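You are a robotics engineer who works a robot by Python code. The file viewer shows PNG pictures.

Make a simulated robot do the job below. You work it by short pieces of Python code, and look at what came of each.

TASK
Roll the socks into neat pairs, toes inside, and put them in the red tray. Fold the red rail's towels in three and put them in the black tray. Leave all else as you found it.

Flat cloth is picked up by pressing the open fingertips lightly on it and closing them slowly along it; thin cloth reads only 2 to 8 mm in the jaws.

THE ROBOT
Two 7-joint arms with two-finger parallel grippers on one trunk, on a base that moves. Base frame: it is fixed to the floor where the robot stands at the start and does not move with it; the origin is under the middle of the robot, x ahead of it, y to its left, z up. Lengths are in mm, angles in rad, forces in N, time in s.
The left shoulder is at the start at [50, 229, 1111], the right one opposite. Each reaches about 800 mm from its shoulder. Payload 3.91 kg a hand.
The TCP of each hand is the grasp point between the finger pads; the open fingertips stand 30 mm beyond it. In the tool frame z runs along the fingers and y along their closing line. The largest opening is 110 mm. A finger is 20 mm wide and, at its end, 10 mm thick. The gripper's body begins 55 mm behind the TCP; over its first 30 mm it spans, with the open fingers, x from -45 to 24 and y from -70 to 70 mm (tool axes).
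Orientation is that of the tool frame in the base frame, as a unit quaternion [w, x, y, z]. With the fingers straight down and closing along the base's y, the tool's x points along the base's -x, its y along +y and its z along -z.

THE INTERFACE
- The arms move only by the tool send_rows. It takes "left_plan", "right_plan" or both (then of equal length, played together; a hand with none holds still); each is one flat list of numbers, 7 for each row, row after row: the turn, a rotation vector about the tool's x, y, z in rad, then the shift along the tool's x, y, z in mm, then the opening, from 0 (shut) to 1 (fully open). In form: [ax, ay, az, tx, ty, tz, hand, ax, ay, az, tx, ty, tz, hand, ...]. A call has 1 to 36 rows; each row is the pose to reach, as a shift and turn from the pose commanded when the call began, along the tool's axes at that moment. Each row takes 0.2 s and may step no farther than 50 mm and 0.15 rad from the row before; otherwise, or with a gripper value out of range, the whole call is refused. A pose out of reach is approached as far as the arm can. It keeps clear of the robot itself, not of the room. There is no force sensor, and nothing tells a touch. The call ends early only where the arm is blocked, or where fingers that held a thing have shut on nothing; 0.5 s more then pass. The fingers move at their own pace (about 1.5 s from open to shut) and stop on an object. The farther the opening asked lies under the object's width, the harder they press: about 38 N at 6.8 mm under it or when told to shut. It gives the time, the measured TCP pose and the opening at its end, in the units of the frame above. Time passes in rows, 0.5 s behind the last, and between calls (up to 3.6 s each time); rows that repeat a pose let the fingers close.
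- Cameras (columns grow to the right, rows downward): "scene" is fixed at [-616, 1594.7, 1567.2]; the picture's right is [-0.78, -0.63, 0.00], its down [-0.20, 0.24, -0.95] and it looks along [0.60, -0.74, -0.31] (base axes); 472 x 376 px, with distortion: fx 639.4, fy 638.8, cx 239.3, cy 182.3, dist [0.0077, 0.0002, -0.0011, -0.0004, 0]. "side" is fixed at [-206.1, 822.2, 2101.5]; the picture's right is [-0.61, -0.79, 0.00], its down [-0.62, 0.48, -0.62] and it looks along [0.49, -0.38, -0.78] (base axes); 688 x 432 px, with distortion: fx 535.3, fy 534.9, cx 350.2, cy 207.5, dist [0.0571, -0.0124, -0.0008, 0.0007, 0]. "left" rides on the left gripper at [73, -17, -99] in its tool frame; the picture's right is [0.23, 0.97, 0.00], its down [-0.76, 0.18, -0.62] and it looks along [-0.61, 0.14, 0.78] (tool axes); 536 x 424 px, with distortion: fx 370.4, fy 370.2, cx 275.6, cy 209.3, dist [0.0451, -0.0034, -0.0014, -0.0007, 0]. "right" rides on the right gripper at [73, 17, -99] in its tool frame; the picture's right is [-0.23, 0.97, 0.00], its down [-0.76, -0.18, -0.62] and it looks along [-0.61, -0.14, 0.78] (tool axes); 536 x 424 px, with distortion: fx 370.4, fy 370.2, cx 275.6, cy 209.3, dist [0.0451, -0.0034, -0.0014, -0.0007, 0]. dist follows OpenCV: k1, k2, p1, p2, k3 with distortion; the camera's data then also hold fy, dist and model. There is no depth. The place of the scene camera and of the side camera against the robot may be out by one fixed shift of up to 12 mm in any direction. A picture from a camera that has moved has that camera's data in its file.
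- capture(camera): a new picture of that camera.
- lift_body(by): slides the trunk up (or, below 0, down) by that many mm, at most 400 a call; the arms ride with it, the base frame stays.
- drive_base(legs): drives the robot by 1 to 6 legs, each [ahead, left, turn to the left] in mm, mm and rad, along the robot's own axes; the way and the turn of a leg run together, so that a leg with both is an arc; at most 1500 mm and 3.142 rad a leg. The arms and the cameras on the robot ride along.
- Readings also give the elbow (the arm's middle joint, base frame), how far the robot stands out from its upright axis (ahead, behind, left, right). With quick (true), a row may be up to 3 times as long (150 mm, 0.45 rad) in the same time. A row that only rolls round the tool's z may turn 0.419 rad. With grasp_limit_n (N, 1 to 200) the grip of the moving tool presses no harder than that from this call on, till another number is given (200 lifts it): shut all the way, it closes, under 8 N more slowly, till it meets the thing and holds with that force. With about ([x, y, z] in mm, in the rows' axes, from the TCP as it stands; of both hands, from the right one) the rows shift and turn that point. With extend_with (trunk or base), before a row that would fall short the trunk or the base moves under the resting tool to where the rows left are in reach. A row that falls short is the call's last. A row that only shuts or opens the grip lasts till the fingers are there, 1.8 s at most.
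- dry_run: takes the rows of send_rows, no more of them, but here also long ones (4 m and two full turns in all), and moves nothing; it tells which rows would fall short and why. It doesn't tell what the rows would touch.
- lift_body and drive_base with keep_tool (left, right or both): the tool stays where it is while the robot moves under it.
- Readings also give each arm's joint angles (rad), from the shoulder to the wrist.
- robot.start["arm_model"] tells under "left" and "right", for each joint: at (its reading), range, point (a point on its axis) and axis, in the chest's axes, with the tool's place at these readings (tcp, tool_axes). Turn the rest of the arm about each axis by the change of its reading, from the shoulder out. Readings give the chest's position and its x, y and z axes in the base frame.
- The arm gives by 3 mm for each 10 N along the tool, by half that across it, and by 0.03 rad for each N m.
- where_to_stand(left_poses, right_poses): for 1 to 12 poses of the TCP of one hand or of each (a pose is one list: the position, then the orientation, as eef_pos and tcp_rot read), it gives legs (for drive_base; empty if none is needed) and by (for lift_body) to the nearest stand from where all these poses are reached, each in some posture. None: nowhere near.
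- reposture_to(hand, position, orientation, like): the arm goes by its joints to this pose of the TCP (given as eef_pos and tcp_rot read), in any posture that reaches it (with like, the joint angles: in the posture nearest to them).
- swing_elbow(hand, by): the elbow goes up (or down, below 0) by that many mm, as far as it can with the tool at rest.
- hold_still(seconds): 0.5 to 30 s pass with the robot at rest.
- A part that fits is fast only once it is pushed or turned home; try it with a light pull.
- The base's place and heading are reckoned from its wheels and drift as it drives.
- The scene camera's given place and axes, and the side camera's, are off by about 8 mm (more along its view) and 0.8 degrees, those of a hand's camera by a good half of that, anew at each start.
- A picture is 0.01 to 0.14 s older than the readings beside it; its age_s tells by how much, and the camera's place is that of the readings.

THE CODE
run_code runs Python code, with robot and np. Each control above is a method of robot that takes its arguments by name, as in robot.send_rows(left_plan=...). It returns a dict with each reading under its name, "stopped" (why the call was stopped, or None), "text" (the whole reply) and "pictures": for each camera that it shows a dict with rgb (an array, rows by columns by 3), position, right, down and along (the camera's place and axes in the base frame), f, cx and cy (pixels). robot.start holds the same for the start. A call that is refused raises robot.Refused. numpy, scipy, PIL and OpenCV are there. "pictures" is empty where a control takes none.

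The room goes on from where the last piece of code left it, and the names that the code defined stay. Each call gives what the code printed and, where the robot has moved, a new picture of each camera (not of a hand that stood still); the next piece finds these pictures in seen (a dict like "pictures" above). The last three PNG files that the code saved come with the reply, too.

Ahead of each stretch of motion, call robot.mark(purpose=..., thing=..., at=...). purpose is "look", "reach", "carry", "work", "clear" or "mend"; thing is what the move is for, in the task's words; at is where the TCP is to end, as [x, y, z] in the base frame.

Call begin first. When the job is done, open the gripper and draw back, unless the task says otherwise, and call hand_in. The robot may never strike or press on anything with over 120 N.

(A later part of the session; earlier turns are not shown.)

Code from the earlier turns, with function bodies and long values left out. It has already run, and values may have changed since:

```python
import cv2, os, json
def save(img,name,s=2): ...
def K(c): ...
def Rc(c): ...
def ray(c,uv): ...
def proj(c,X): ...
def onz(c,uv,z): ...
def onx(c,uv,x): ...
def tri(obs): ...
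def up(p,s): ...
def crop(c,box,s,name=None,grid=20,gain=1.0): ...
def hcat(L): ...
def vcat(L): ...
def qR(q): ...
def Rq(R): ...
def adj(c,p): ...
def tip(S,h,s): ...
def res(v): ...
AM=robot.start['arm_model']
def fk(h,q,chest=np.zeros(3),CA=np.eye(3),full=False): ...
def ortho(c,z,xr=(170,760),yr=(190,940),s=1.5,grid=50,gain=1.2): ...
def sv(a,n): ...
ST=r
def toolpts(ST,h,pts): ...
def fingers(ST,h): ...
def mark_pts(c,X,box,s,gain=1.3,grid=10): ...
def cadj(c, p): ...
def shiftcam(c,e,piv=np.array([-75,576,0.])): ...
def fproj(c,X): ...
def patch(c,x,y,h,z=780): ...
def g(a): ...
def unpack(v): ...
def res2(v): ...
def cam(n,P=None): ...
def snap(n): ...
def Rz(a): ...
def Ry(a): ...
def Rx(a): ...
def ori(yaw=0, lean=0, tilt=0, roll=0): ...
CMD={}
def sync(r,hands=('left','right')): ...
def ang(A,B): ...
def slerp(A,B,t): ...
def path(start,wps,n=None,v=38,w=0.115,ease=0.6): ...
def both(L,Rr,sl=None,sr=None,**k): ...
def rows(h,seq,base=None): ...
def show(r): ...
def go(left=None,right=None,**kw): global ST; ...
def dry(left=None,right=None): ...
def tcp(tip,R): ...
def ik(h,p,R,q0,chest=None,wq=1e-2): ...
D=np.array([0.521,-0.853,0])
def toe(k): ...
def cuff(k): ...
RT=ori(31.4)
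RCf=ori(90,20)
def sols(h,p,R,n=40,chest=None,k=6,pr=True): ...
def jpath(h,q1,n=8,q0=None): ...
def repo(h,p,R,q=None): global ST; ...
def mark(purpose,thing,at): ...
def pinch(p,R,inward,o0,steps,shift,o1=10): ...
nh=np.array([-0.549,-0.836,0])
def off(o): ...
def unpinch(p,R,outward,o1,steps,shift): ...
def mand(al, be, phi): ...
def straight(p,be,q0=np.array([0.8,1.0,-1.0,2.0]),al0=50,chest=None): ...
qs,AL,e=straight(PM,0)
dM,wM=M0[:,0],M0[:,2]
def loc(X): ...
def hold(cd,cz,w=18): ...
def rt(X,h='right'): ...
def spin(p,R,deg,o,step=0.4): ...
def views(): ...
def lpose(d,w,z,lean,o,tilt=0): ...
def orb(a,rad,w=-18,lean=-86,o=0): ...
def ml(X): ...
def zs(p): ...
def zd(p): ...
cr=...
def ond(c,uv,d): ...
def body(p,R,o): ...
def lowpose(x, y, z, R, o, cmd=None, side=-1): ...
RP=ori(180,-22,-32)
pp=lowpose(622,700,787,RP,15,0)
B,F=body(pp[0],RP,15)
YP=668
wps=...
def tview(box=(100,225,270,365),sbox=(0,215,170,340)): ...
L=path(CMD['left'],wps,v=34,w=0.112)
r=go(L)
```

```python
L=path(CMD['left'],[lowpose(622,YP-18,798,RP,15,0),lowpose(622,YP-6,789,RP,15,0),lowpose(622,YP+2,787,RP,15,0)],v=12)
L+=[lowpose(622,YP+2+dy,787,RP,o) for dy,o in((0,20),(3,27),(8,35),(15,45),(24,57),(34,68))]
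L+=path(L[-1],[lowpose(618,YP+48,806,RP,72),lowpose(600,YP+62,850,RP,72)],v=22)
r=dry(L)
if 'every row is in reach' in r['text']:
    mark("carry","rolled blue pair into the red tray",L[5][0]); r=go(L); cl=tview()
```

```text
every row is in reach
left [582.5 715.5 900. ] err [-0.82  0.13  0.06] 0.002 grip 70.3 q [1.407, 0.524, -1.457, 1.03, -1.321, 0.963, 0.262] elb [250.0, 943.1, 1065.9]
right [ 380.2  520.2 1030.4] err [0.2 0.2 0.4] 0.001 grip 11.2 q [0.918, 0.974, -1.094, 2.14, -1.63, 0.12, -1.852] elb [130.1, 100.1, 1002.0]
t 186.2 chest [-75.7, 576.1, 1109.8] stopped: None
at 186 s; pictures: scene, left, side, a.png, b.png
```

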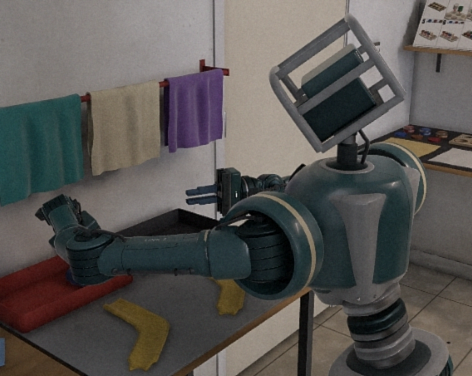

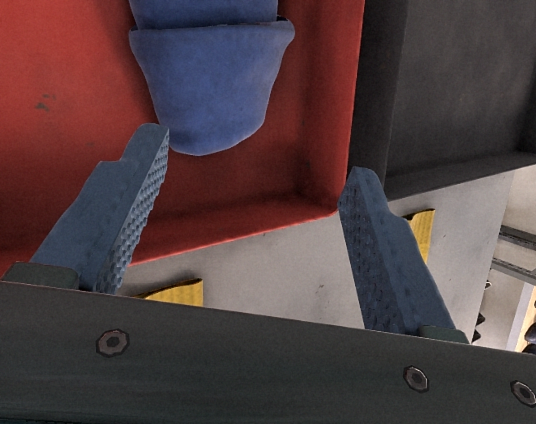

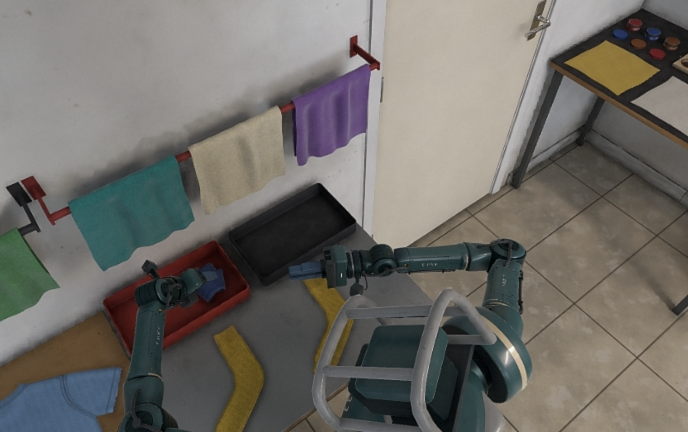

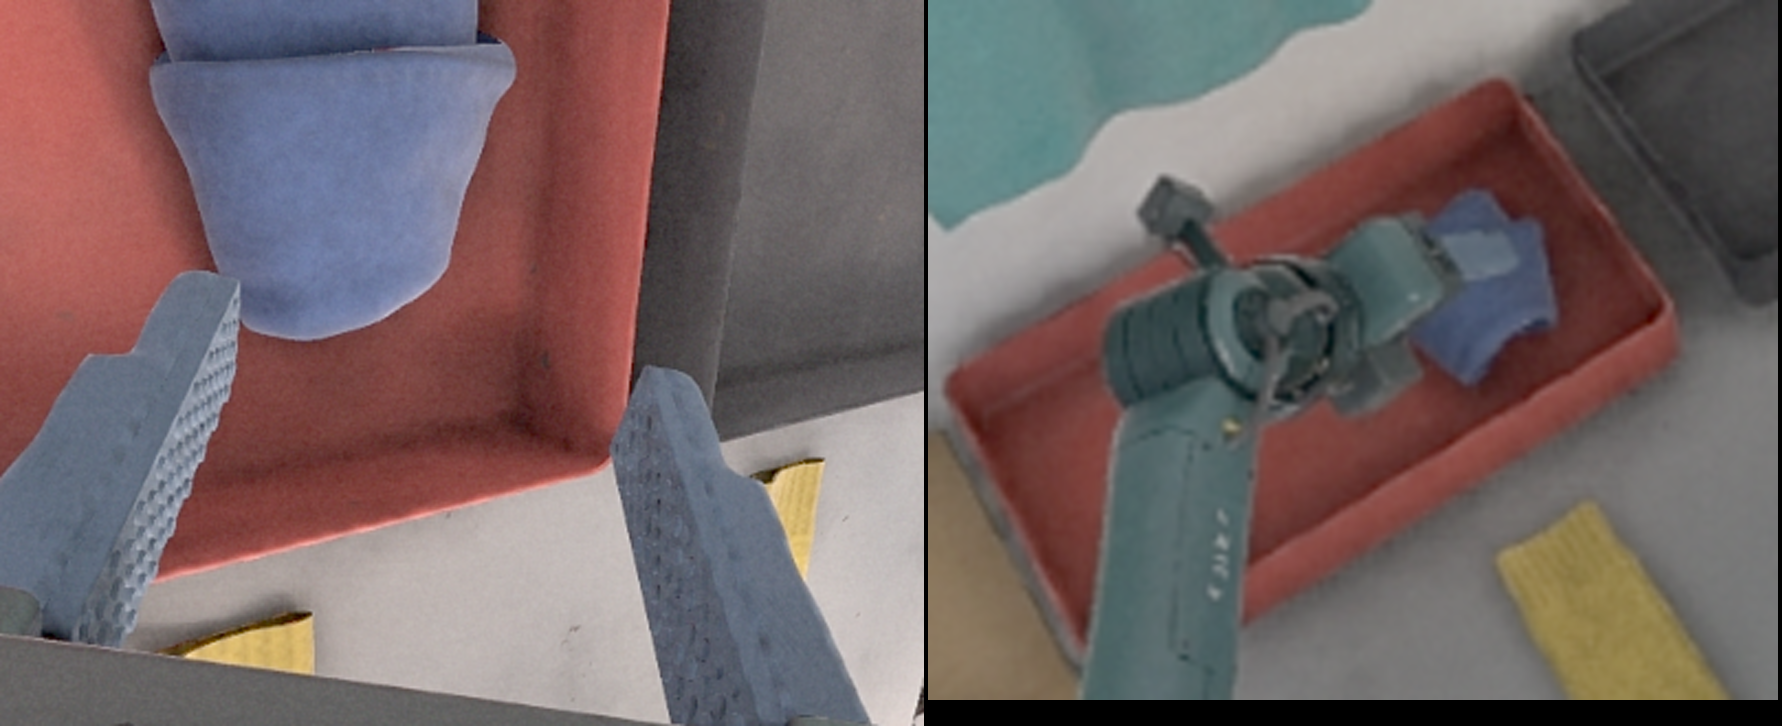

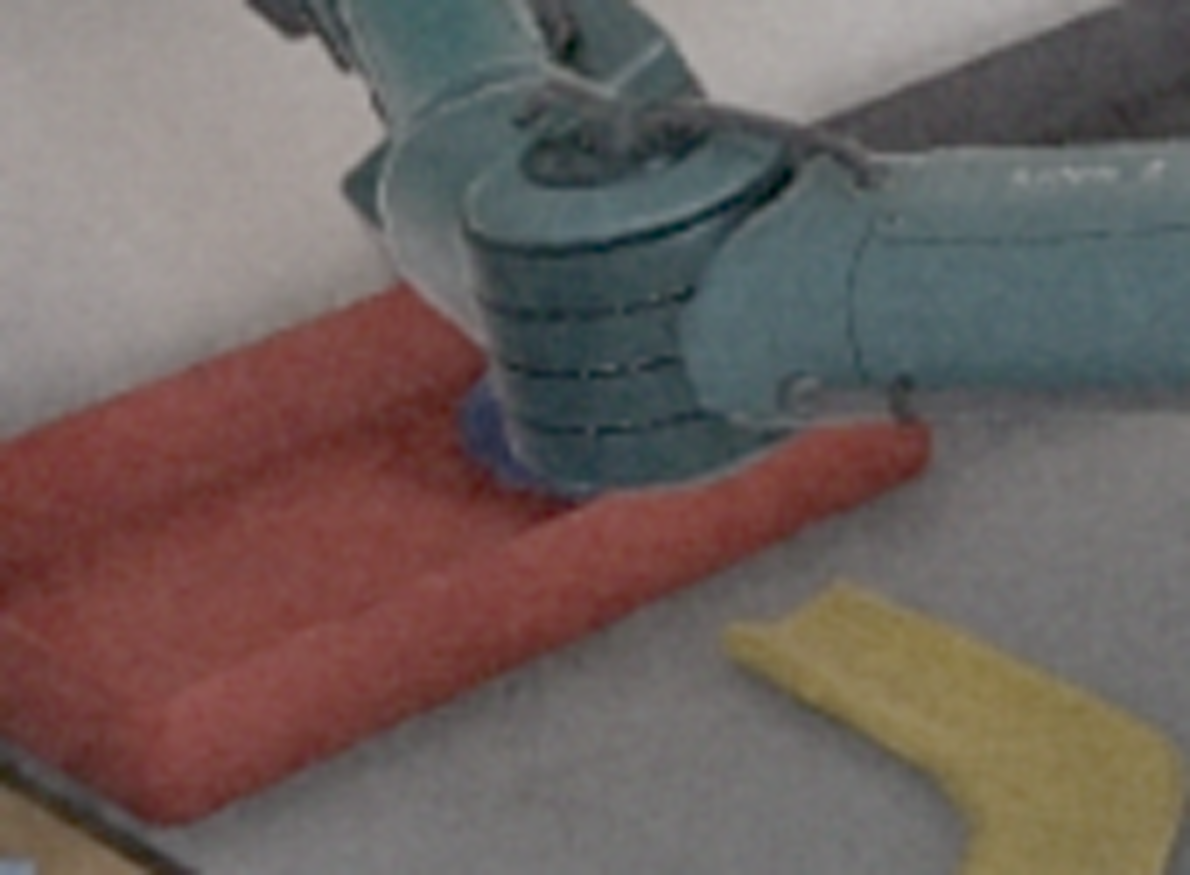

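```python
s=snap('side'); sc=snap('scene')
sv(hcat([crop(s,(150,60,560,400),2.2), crop(sc,(0,0,472,376),2)]),'a.png')
```

```text
at 186 s; pictures: a.png
```

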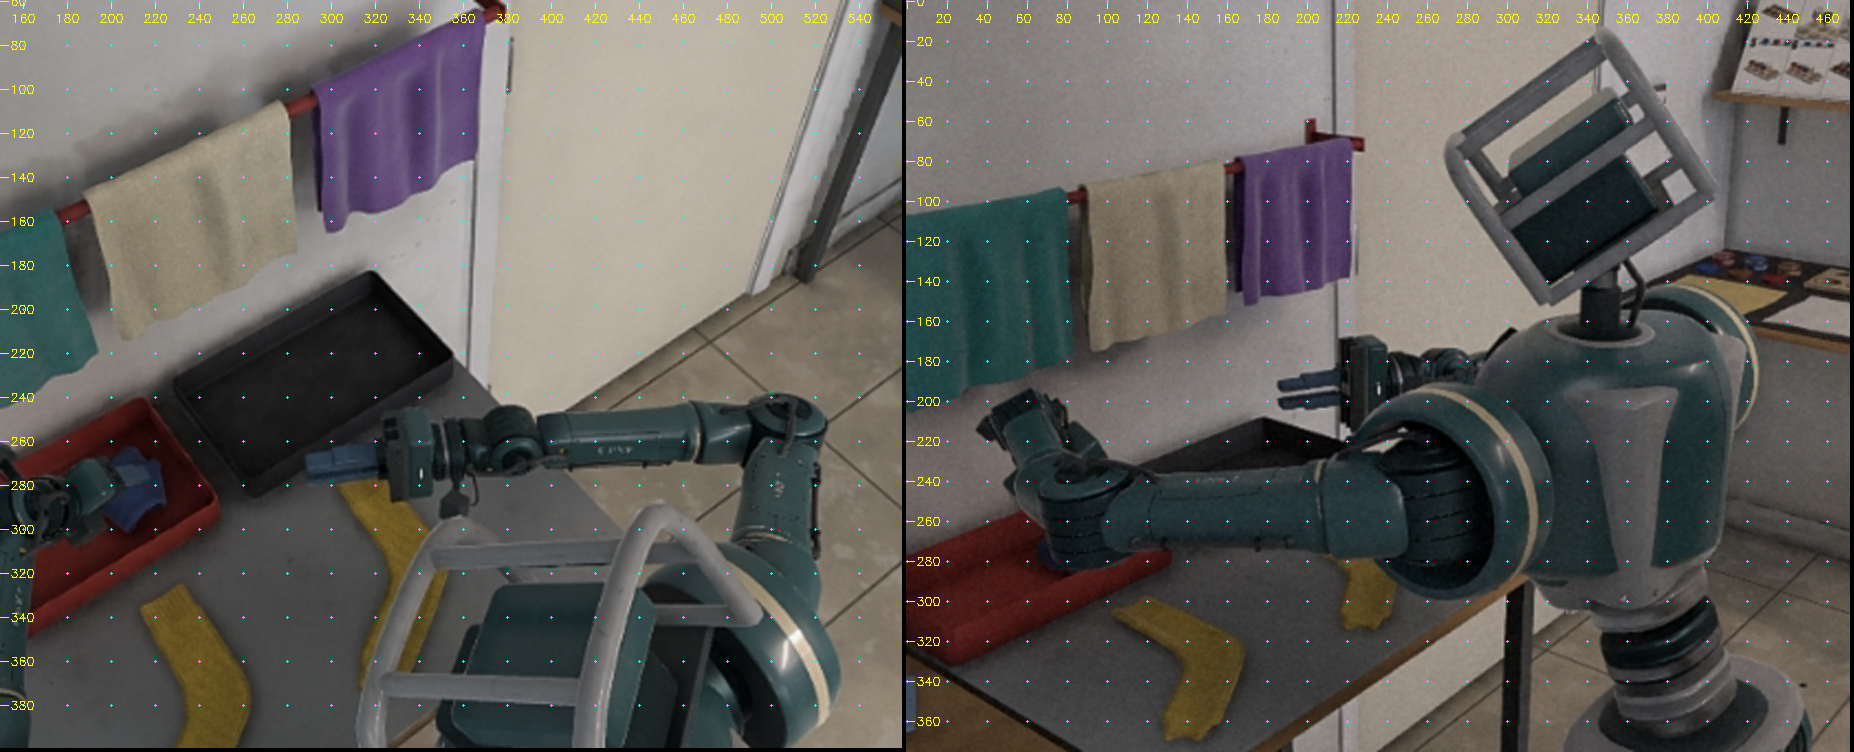

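```python
cl=snap('left'); cr=snap('right')
a=ortho(s,779,s=1.3,gain=1.5); b=ortho(sc,779,s=1.3,gain=1.5)
def dots(im,pts,xr=(170,760),yr=(190,940),sc_=1.3,col=(255,0,255)):
    for p in pts: cv2.circle(im,(int((yr[1]-p[1])*sc_),int((xr[1]-p[0])*sc_)),3,col,-1)
    return im
for im in (a,b): dots(im,[toe(1),toe(3),cuff(1),cuff(3)])
sv(hcat([a,b]),'a.png')
sv(hcat([crop(cl,(0,0,536,424),1.7,gain=1.5,grid=0),crop(cr,(0,0,536,424),1.7,gain=1.5,grid=0)]),'b.png')
print(toe(1),cuff(1),toe(3),cuff(3),D,nh,AL,dM,wM)
print(ST['text'])
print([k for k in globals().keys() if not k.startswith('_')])
```

```text
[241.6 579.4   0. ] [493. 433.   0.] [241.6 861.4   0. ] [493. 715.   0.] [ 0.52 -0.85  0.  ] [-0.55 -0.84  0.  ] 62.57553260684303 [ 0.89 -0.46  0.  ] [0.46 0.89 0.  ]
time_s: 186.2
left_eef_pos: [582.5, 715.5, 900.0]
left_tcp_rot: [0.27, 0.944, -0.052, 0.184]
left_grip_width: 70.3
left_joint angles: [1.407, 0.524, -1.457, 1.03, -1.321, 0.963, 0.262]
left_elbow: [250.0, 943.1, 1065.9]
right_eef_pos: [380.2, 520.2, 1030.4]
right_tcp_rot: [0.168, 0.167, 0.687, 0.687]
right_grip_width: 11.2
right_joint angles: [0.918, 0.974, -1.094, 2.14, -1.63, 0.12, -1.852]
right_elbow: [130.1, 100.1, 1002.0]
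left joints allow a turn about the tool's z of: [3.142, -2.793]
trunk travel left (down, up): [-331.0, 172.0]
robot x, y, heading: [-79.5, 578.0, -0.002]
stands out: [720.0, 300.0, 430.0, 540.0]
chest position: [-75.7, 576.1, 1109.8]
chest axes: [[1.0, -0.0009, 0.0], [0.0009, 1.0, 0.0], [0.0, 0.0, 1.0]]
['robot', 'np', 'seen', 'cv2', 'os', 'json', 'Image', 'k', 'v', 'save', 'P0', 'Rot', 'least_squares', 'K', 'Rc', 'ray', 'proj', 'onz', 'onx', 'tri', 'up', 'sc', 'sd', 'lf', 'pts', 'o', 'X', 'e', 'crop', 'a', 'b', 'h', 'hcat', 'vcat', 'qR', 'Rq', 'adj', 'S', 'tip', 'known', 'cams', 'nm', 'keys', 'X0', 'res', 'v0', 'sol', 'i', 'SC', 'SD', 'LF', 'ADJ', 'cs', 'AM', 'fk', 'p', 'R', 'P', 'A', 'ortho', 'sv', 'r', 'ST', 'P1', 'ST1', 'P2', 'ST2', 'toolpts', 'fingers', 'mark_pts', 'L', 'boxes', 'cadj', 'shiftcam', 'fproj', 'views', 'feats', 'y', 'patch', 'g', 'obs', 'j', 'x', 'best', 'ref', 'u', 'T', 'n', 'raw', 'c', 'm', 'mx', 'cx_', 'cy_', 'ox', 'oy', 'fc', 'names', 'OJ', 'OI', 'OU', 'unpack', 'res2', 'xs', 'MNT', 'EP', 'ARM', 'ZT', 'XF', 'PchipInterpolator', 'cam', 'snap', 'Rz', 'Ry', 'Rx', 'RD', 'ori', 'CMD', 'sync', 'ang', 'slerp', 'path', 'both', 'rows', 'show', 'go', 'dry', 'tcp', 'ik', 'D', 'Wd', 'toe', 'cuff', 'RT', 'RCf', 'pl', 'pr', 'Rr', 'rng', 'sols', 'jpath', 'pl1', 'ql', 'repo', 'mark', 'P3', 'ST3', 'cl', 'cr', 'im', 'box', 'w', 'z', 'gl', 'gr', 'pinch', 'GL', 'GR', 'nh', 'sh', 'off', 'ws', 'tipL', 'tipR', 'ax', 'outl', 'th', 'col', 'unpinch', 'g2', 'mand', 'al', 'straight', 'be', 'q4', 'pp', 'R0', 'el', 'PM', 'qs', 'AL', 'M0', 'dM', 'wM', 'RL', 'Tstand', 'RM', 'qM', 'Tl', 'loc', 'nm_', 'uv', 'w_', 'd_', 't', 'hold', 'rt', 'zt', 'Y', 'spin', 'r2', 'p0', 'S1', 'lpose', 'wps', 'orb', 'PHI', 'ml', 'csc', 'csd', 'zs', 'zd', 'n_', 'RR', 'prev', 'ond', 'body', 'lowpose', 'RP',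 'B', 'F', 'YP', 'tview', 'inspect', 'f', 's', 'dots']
at 186 s; pictures: a.png, b.png
```

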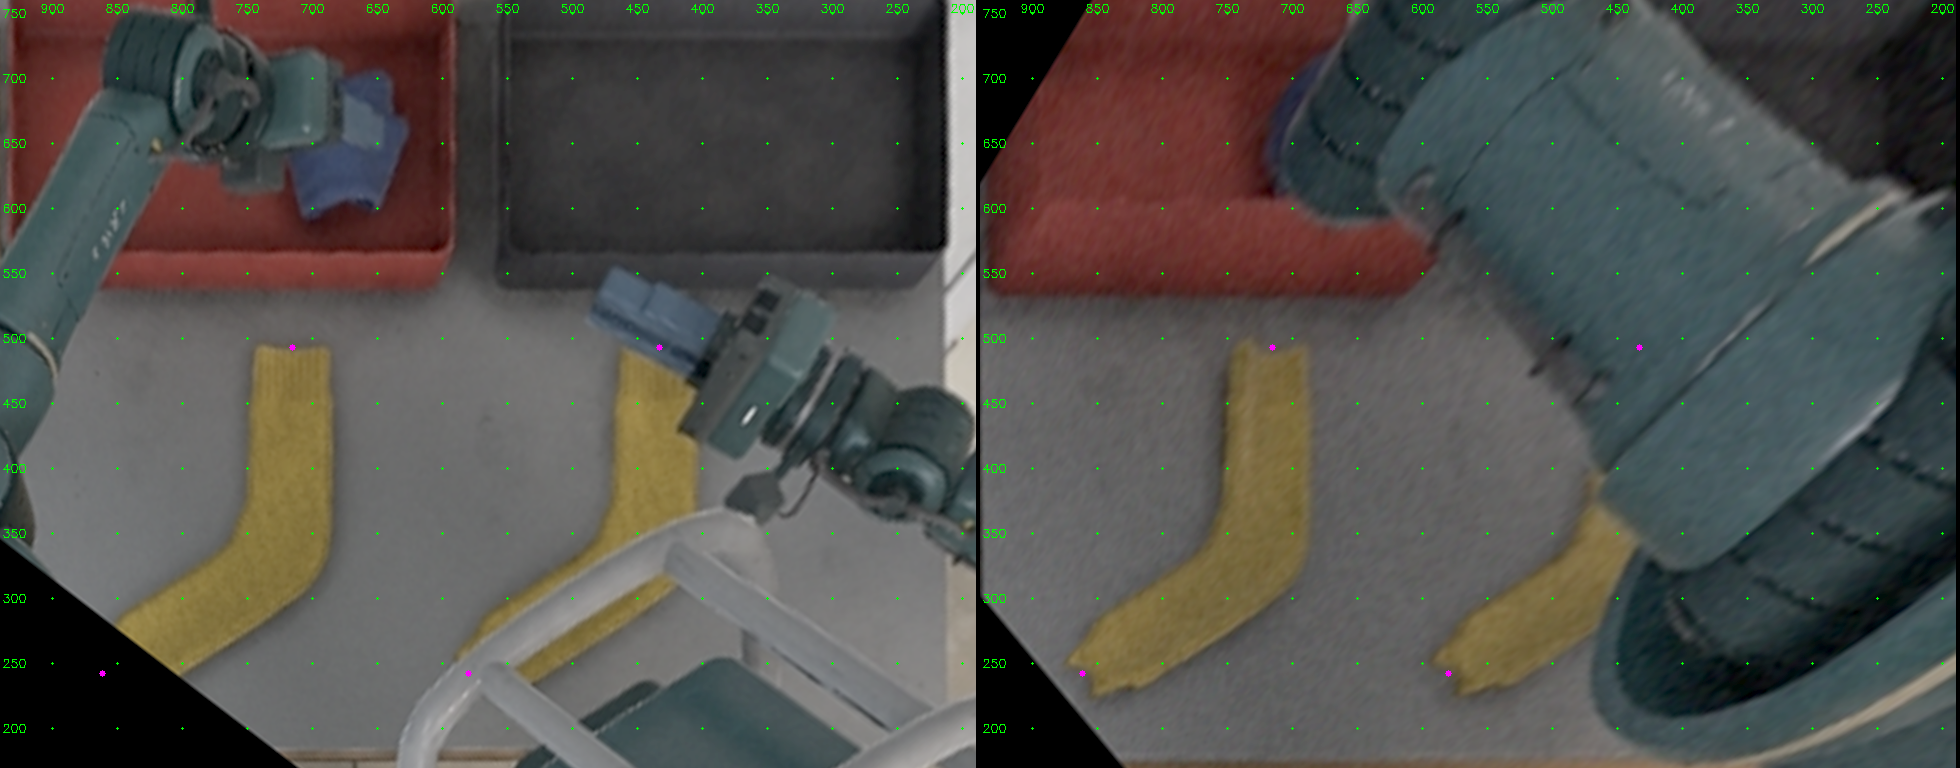

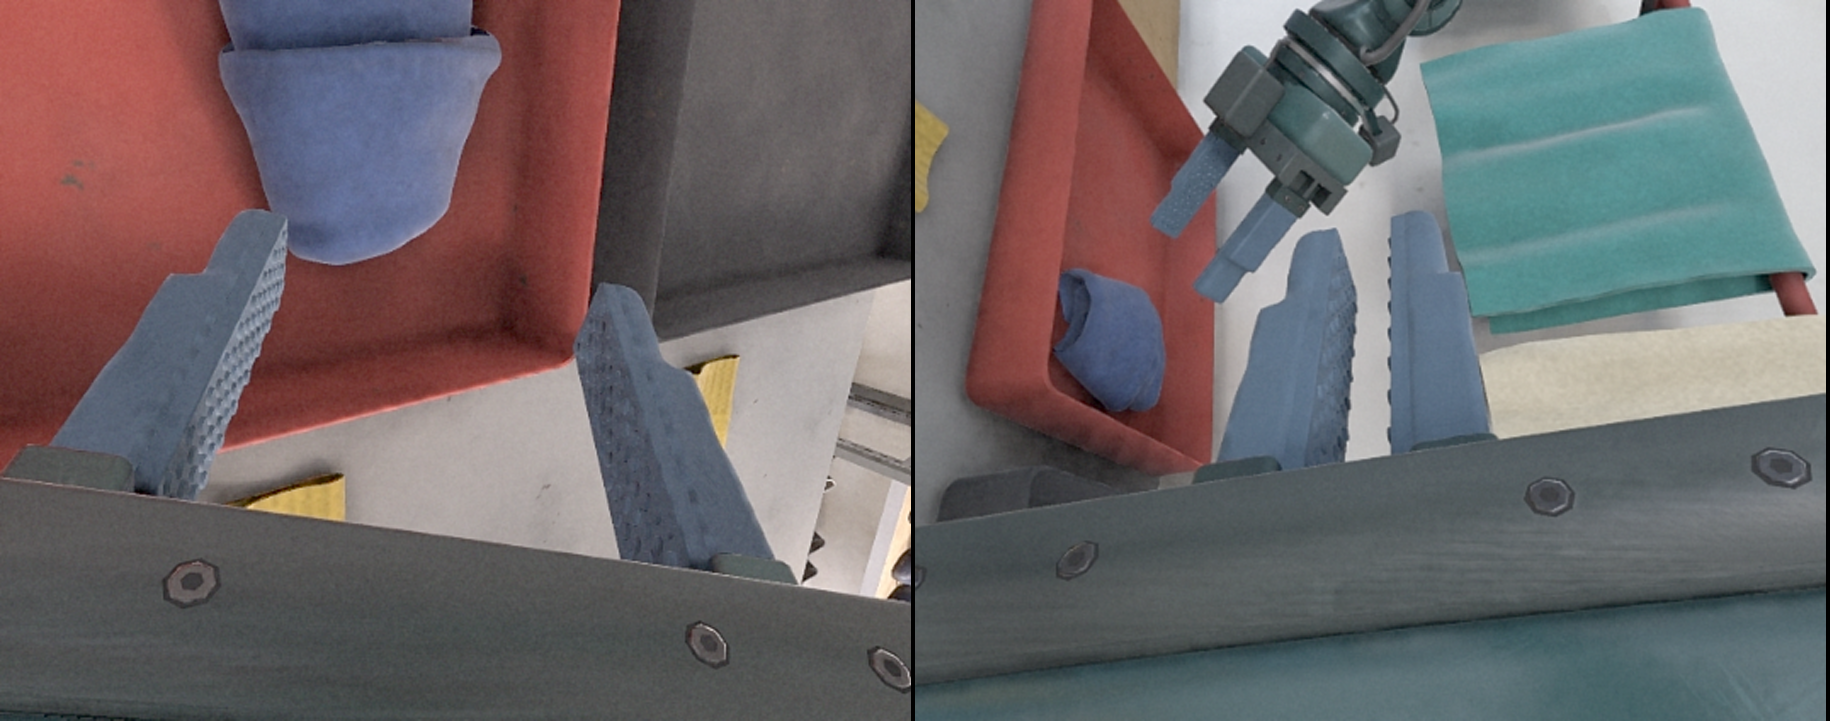

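```python
tipL=toe(3)+36*D+[2,4,779.5]; tipR=cuff(3)+[-34,2,781]
print(tipL,tipR)
pl=tcp(tipL,RT); pr=tcp(tipR,RCf)
Lw=[(np.array([520,770,935.]),ori(135,-12,-18),55),(np.array([360,830,915.]),ori(62,-3,-4),40),(pl+[8,0,45],RT,36)]
Rw=[(np.array([395,560,990.]),slerp(CMD['right'][1],RCf,0.45),24),(pr+[-5,-35,85],slerp(CMD['right'][1],RCf,0.92),36),(pr+[0,-8,45],RCf,36)]
L,Rr=both(Lw,Rw,w=0.112); print(len(L))
r=dry(L[:36],Rr[:36]); print(r['text'][-900:])
```

```text
[262.36 834.69 779.5 ] [459. 717. 781.]
25
right hand would fall short: row 14, 15, 16, 17, 18, 19, 20, 21, 22, 23, 24, 25 (row 14: joint 7 at its end (1 is at the shoulder); short by 16.0 mm and 0.14 rad; another posture of the arm reaches the last pose; with extend_with the robot looks for a place from which the rows are in reach)
right hand would fall short: row 14, 15, 16, 17, 18, 19, 20, 21, 22, 23, 24, 25 (row 14: joint 7 at its end (1 is at the shoulder); short by 16.0 mm and 0.14 rad; another posture of the arm reaches the last pose; with extend_with the robot looks for a place from which the rows are in reach)
at 186 s; pictures: scene, side
```

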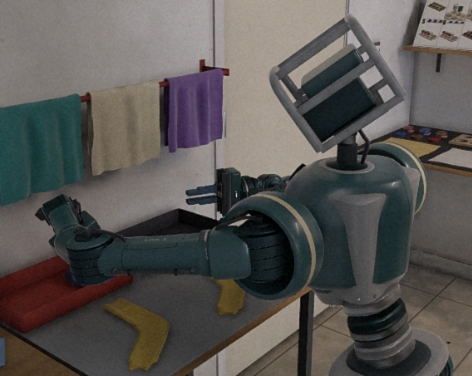

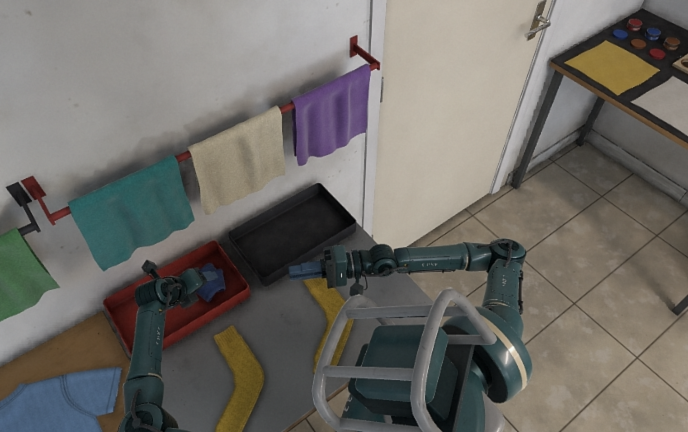

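```python
print(AM['right']['range'])
q0=np.array(ST['right_joint angles'])
pa=pr+[0,-8,45]
for qq in ([0.9,0.5,-1.1,1.3,0.5,1.0,0.5],[0.9,0.5,-1.1,1.3,1.5,1.0,0.5],[0.9,0.5,-1.1,1.3,-1.5,-1.0,-0.5],[0.9,0.5,-1.1,1.3,-1.5,-1.0,2.]):
    q,e=ik('right',pa,RCf,np.array(qq)); print(q.round(2),round(e,2))
```

```text
[[-1.15192, 2.96706], [-0.40143, 2.56563], [-2.56563, 2.56563], [0.03491, 2.51327], [-2.86234, 2.86234], [-2.00713, 2.00713], [-3.00197, 3.00197]]
[ 1.61 -0.13 -1.98  0.89 -1.04  1.    2.44] 0.0
[ 1.45 -0.09 -1.64  0.89  1.72 -1.16 -0.64] 0.0
[ 0.96 -0.38 -0.44  0.89  0.45 -1.67 -0.91] 0.0
[ 1.48 -0.1  -1.71  0.89 -1.35  1.13  2.5 ] 0.0
at 186 s; pictures: none, as the robot has not moved
```

```python
RCr=ori(90,20,0,180); pr=tcp(tipR,RCr)
Rw=[(np.array([405,575,985.]),slerp(CMD['right'][1],RCr,0.45),24),(pr+[-5,-35,85],slerp(CMD['right'][1],RCr,0.9),36),(pr+[0,-8,45],RCr,36)]
L,Rr=both(Lw,Rw,w=0.112); print(len(L), ang(CMD['right'][1],RCr))
r=dry(L,Rr)
# carry check
L2=L+path(L[-1],[(pl,RT,36),(pl+[0,-140,100],RT,0),(pl+[-19,-311,70],RT,0),(pl+[0,-282,5],RT,0)],n=11)
R2=Rr+path(Rr[-1],[(pr,RCr,36),(pr+[0,-140,100],RCr,0),(pr+[-19,-311,70],RCr,0),(pr+[0,-282,5],RCr,0)],n=11)
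r=dry(L2,R2)
# clearance between hands and to tray
for a,b in zip(L,Rr):
    Bl,Fl=body(*a); Br,Fr=body(*b)
    print(a[0].round(),b[0].round(),round(min(Fl[:,2].min(),Bl[:,2].min())),round(min(Fr[:,2].min(),Br[:,2].min())),round(np.linalg.norm(a[0]-b[0])))
```

```text
25 1.702987955045498
every row is in reach
every row is in reach
[579. 721. 905.] [ 381.  522. 1029.] 856 959 307
[574. 726. 909.] [ 382.  524. 1027.] 861 958 302
[568. 732. 914.] [ 383.  527. 1025.] 867 957 298
[562. 738. 919.] [ 384.  530. 1022.] 873 956 292
[555. 745. 924.] [ 386.  534. 1020.] 879 955 286
[547. 752. 929.] [ 388.  538. 1016.] 884 953 280
[537. 759. 932.] [ 390.  543. 1012.] 889 952 273
[527. 766. 935.] [ 393.  549. 1007.] 893 950 265
[515. 773. 935.] [ 396.  555. 1002.] 894 949 257
[501. 781. 935.] [399. 563. 996.] 895 947 248
[486. 789. 934.] [403. 570. 989.] 895 946 240
[470. 797. 932.] [407. 579. 982.] 895 945 232
[453. 805. 931.] [412. 588. 974.] 894 936 225
[436. 812. 928.] [418. 598. 966.] 893 927 217
[418. 818. 926.] [424. 609. 957.] 891 917 211
[400. 823. 923.] [431. 620. 947.] 889 908 207
[383. 827. 920.] [437. 630. 937.] 886 898 204
[367. 829. 916.] [442. 641. 927.] 884 889 203
[351. 831. 912.] [447. 651. 917.] 880 880 204
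[336. 832. 905.] [450. 660. 908.] 873 871 207
[322. 833. 895.] [453. 668. 898.] 864 863 211
[308. 834. 885.] [455. 676. 889.] 854 854 216
[295. 834. 875.] [457. 684. 878.] 844 844 221
[283. 835. 864.] [458. 691. 866.] 834 833 226
[270. 835. 854.] [459. 699. 854.] 824 823 233
at 186 s; pictures: scene, side
```

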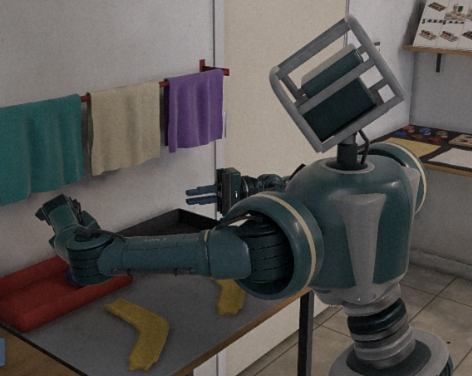

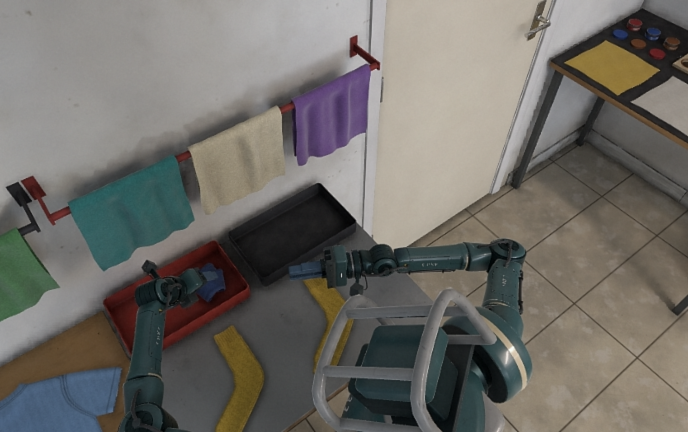

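```python
Lw=[(np.array([510,785,935.]),ori(130,-12,-18),55),(np.array([350,850,910.]),ori(56,-3,-4),40),(pl+[6,0,40],RT,36)]
Rw=[(np.array([405,555,985.]),slerp(CMD['right'][1],RCr,0.5),24),(pr+[-8,-75,90],slerp(CMD['right'][1],RCr,0.92),36),(pr+[0,-10,40],RCr,36)]
L,Rr=both(Lw,Rw,w=0.112); print(len(L),min(np.linalg.norm(a[0]-b[0]) for a,b in zip(L,Rr)))
mark('reach','yellow sock',pl)
r=go(L,Rr)
cl,cr=snap('left'),snap('right')
a=ortho(cl,781,(180,380),(720,920),4,grid=20,gain=1.4); b=ortho(cr,781,(380,580),(620,820),4,grid=20,gain=1.4)
dots(a,[toe(3),tipL],(180,380),(720,920),4); dots(b,[cuff(3),tipR],(380,580),(620,820),4)
sv(hcat([a,b]),'a.png')
```

```text
25 235.24435148200988
left [268.2 835.  850.2] err [-0.16  0.31  0.7 ] 0.004 grip 36.0 q [1.396, 1.185, -1.644, 2.234, -1.772, 1.428, -1.527] elb [107.0, 1085.1, 1086.7]
right [458.6 696.8 849. ] err [-0.4   0.06 -0.19] 0.002 grip 35.3 q [1.208, -0.131, -1.173, 0.887, -1.92, 1.386, -0.667] elb [262.0, 405.0, 1011.0]
t 191.8 chest [-75.7, 575.9, 1112.1] stopped: None
at 192 s; pictures: scene, right, left, side, a.png
```

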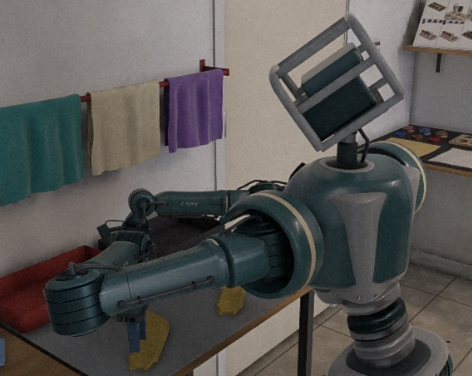

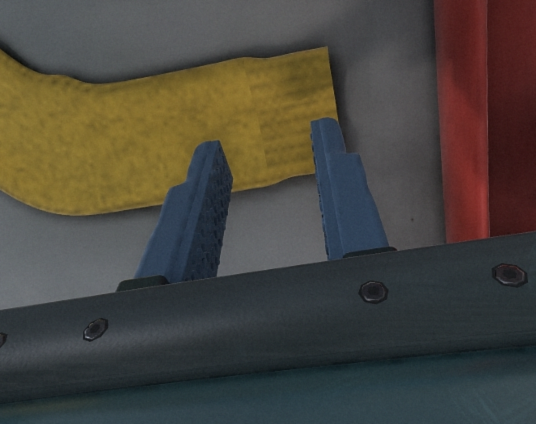

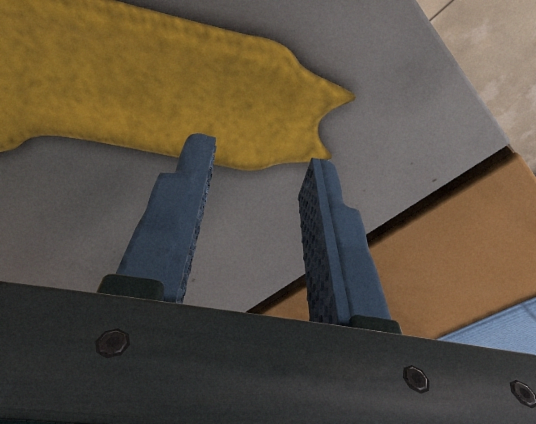

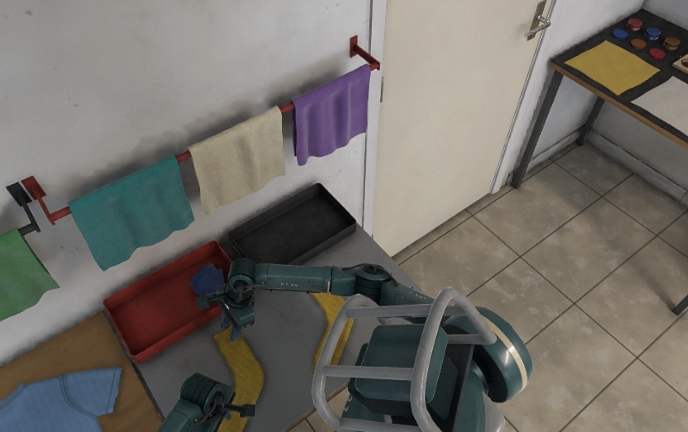

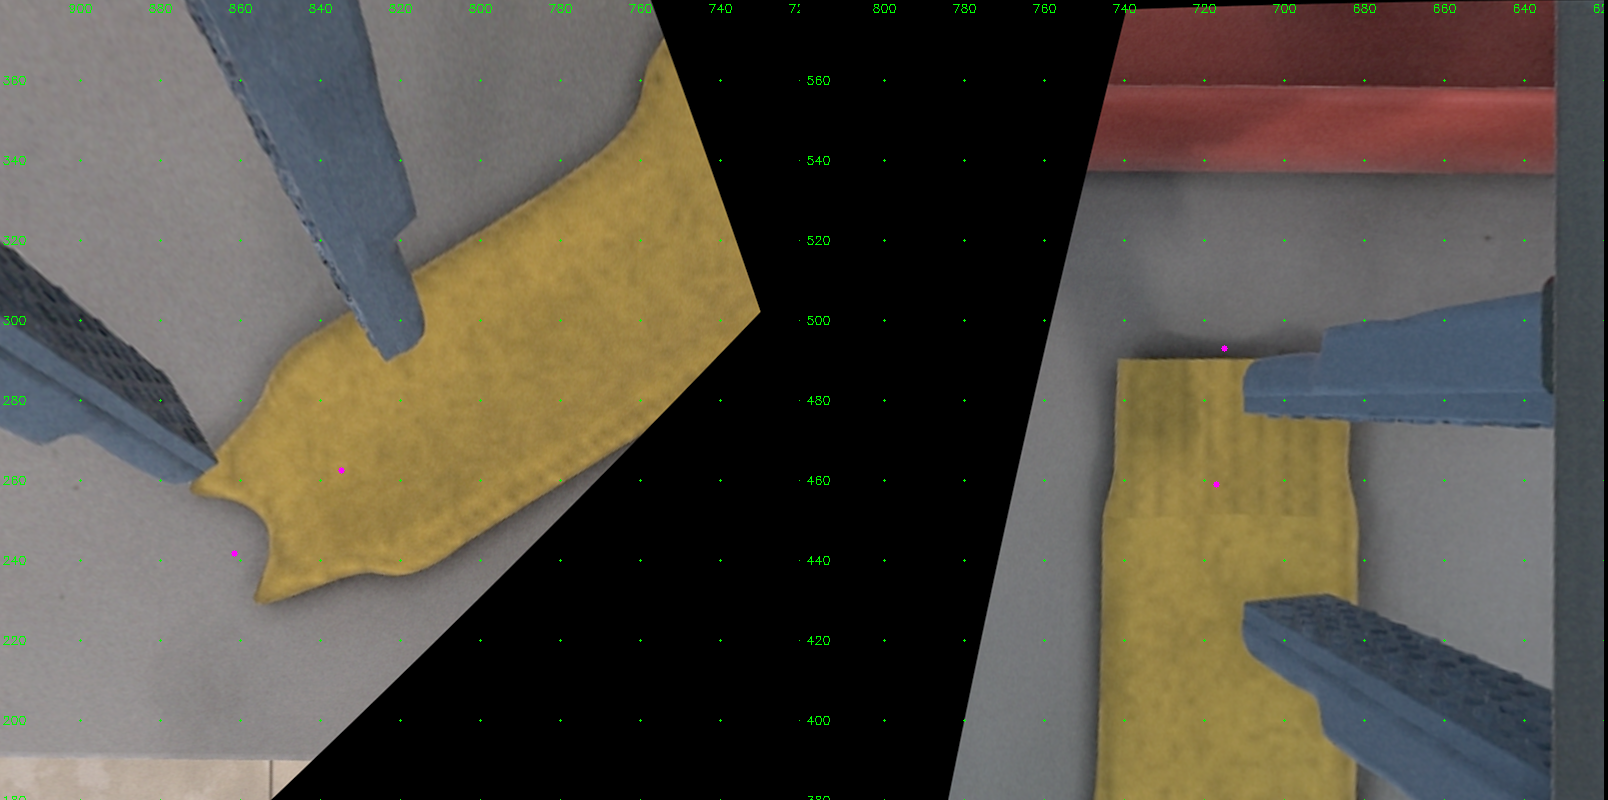

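```python
tipR=np.array([457.,717,781]); pr=tcp(tipR,RCr)
L,Rr=both([(pl,RT,36)],[(pr,RCr,36)],n=4)
L+=pinch(pl,RT,D,36,5,12); Rr+=pinch(pr,RCr,[-1,0,0],36,5,12)
mark('reach','yellow sock',L[-1][0])
r=go(L,Rr,grasp_limit_n=20)
GL,GR=CMD['left'][0].copy(),CMD['right'][0].copy()
cl,cr=snap('left'),snap('right')
sv(hcat([crop(cl,(110,0,430,330),2.8,gain=1.6,grid=0),crop(cr,(110,0,430,330),2.8,gain=1.8,grid=0)]),'a.png')
```

```text
left [268.9 824.  812.1] err [ 0.29 -0.46  2.6 ] 0.007 grip 3.1 q [1.309, 1.129, -1.682, 2.194, -1.874, 1.354, -1.487] elb [118.9, 1076.9, 1071.0]
right [445.3 707.6 811.9] err [0.3  0.86 2.71] 0.008 grip 3.1 q [1.145, -0.147, -1.216, 0.88, -1.95, 1.314, -0.66] elb [253.9, 409.9, 993.1]
t 194.3 chest [-76.4, 575.7, 1112.1] stopped: None
at 194 s; pictures: scene, right, left, side, a.png
```

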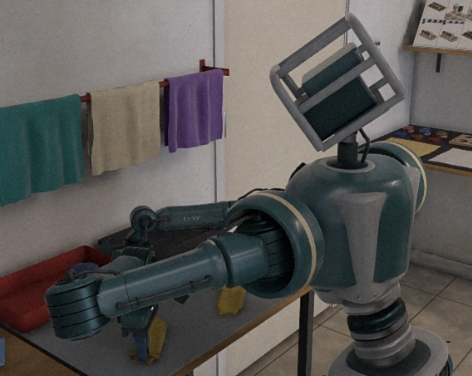

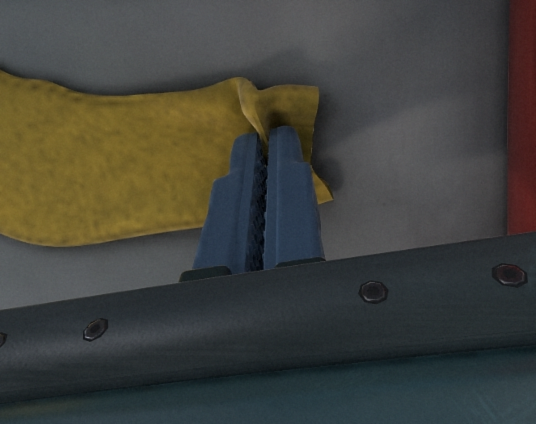

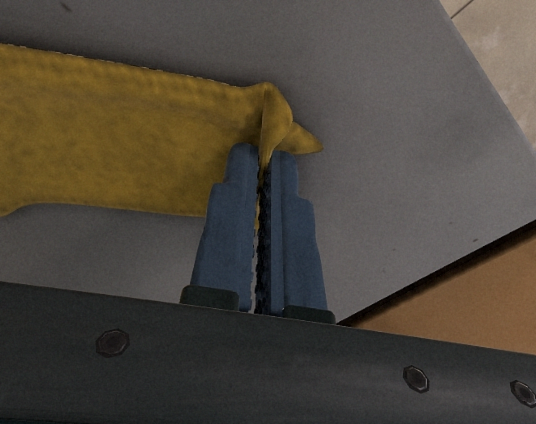

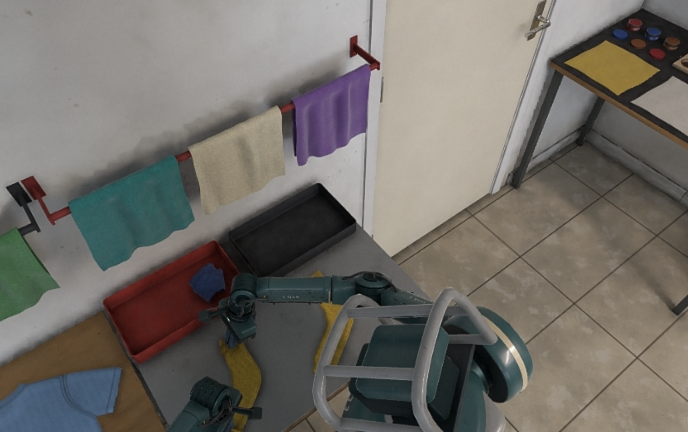

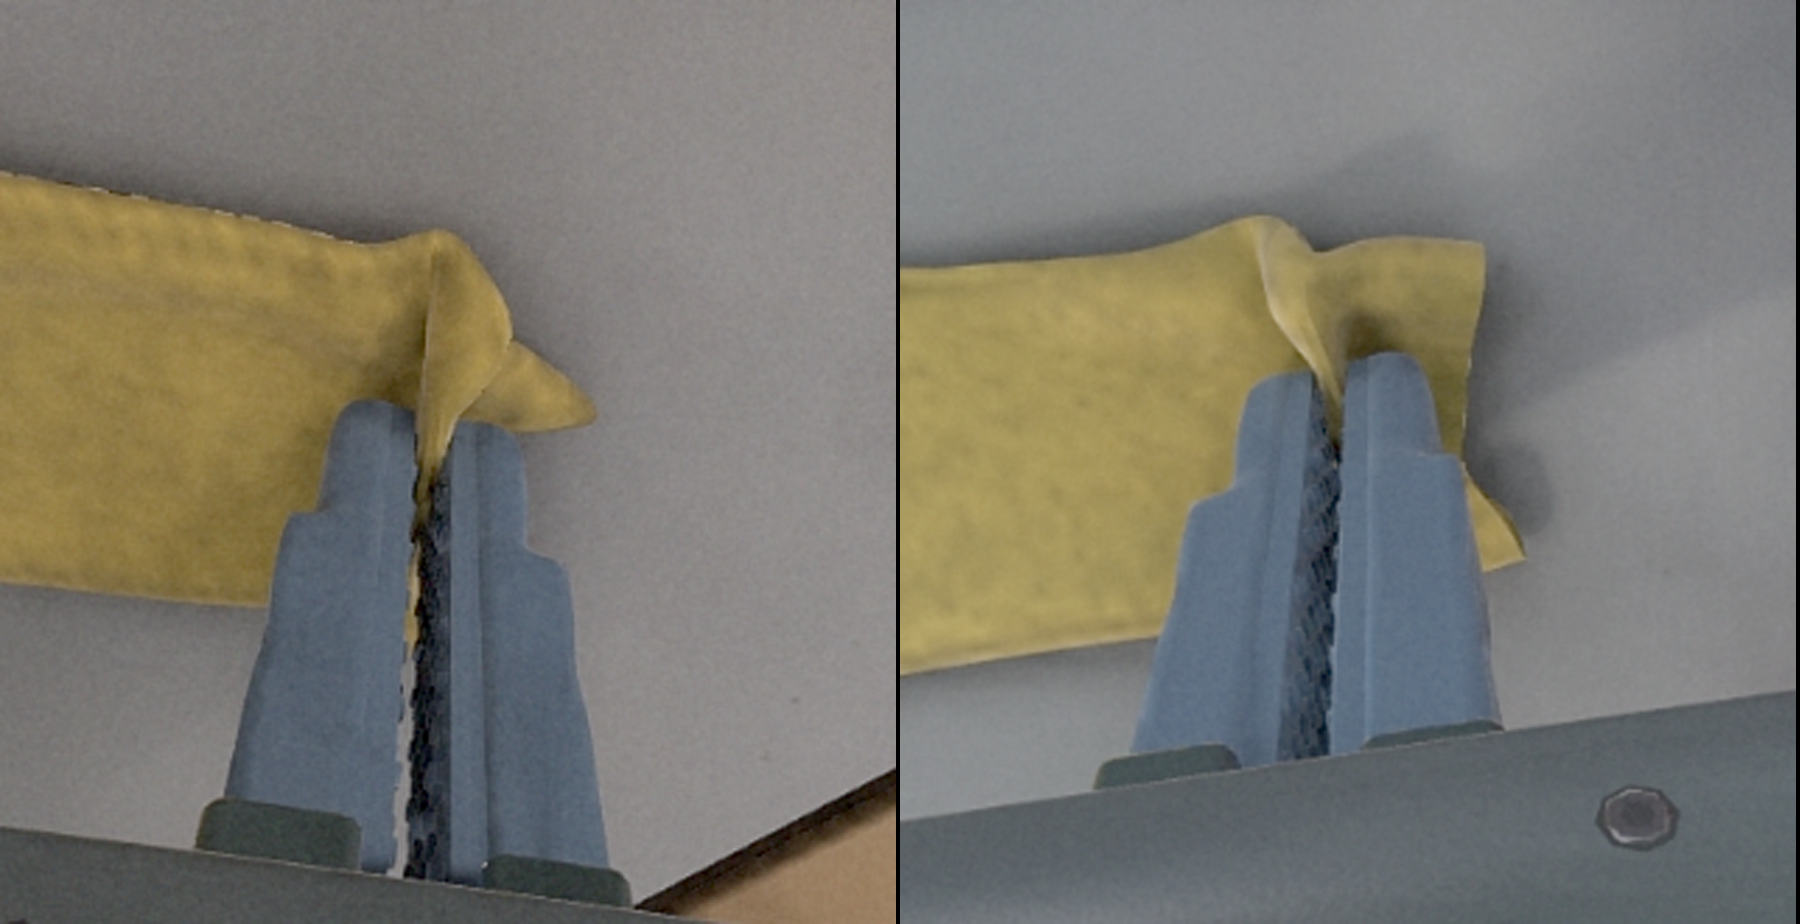

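```python
sh=np.array([0,-282.,0])
def off(a,z): return sh+nh*a+[0,0,z]
ws=[np.array([0,-25,55.]),np.array([-8,-130,108.]),np.array([-20,-260,112.]),off(44,98)]
L,Rr=both([(GL+w_,RT,0) for w_ in ws],[(GR+w_,RCr,0) for w_ in ws],v=32)
mark('carry','yellow sock',GL+off(0,4))
r=go(L,Rr)
cl,cr=snap('left'),snap('right')
sv(hcat([crop(cl,(0,0,536,330),1.8,gain=1.5,grid=0),crop(cr,(0,0,536,330),1.8,gain=1.6,grid=0)]),'a.png')
sv(hcat([crop(snap('scene'),(150,220,290,340),6,gain=1.8,grid=0),crop(snap('side'),(260,240,400,390),5,gain=1.8,grid=0)]),'b.png')
```

```text
left [244.1 505.2 907.2] err [-0.35 -0.47 -0.3 ] 0.004 grip 3.1 q [1.536, 0.058, -1.581, 1.831, -1.609, 1.573, -0.815] elb [285.0, 801.8, 1098.9]
right [420.3 388.1 907. ] err [-0.54  0.14 -0.19] 0.005 grip 3.1 q [1.084, 0.754, -0.948, 1.632, -1.656, 1.613, -0.815] elb [189.0, 146.0, 1008.9]
t 197.4 chest [-75.7, 576.2, 1109.8] stopped: None
at 198 s; pictures: scene, right, left, side, a.png, b.png
```

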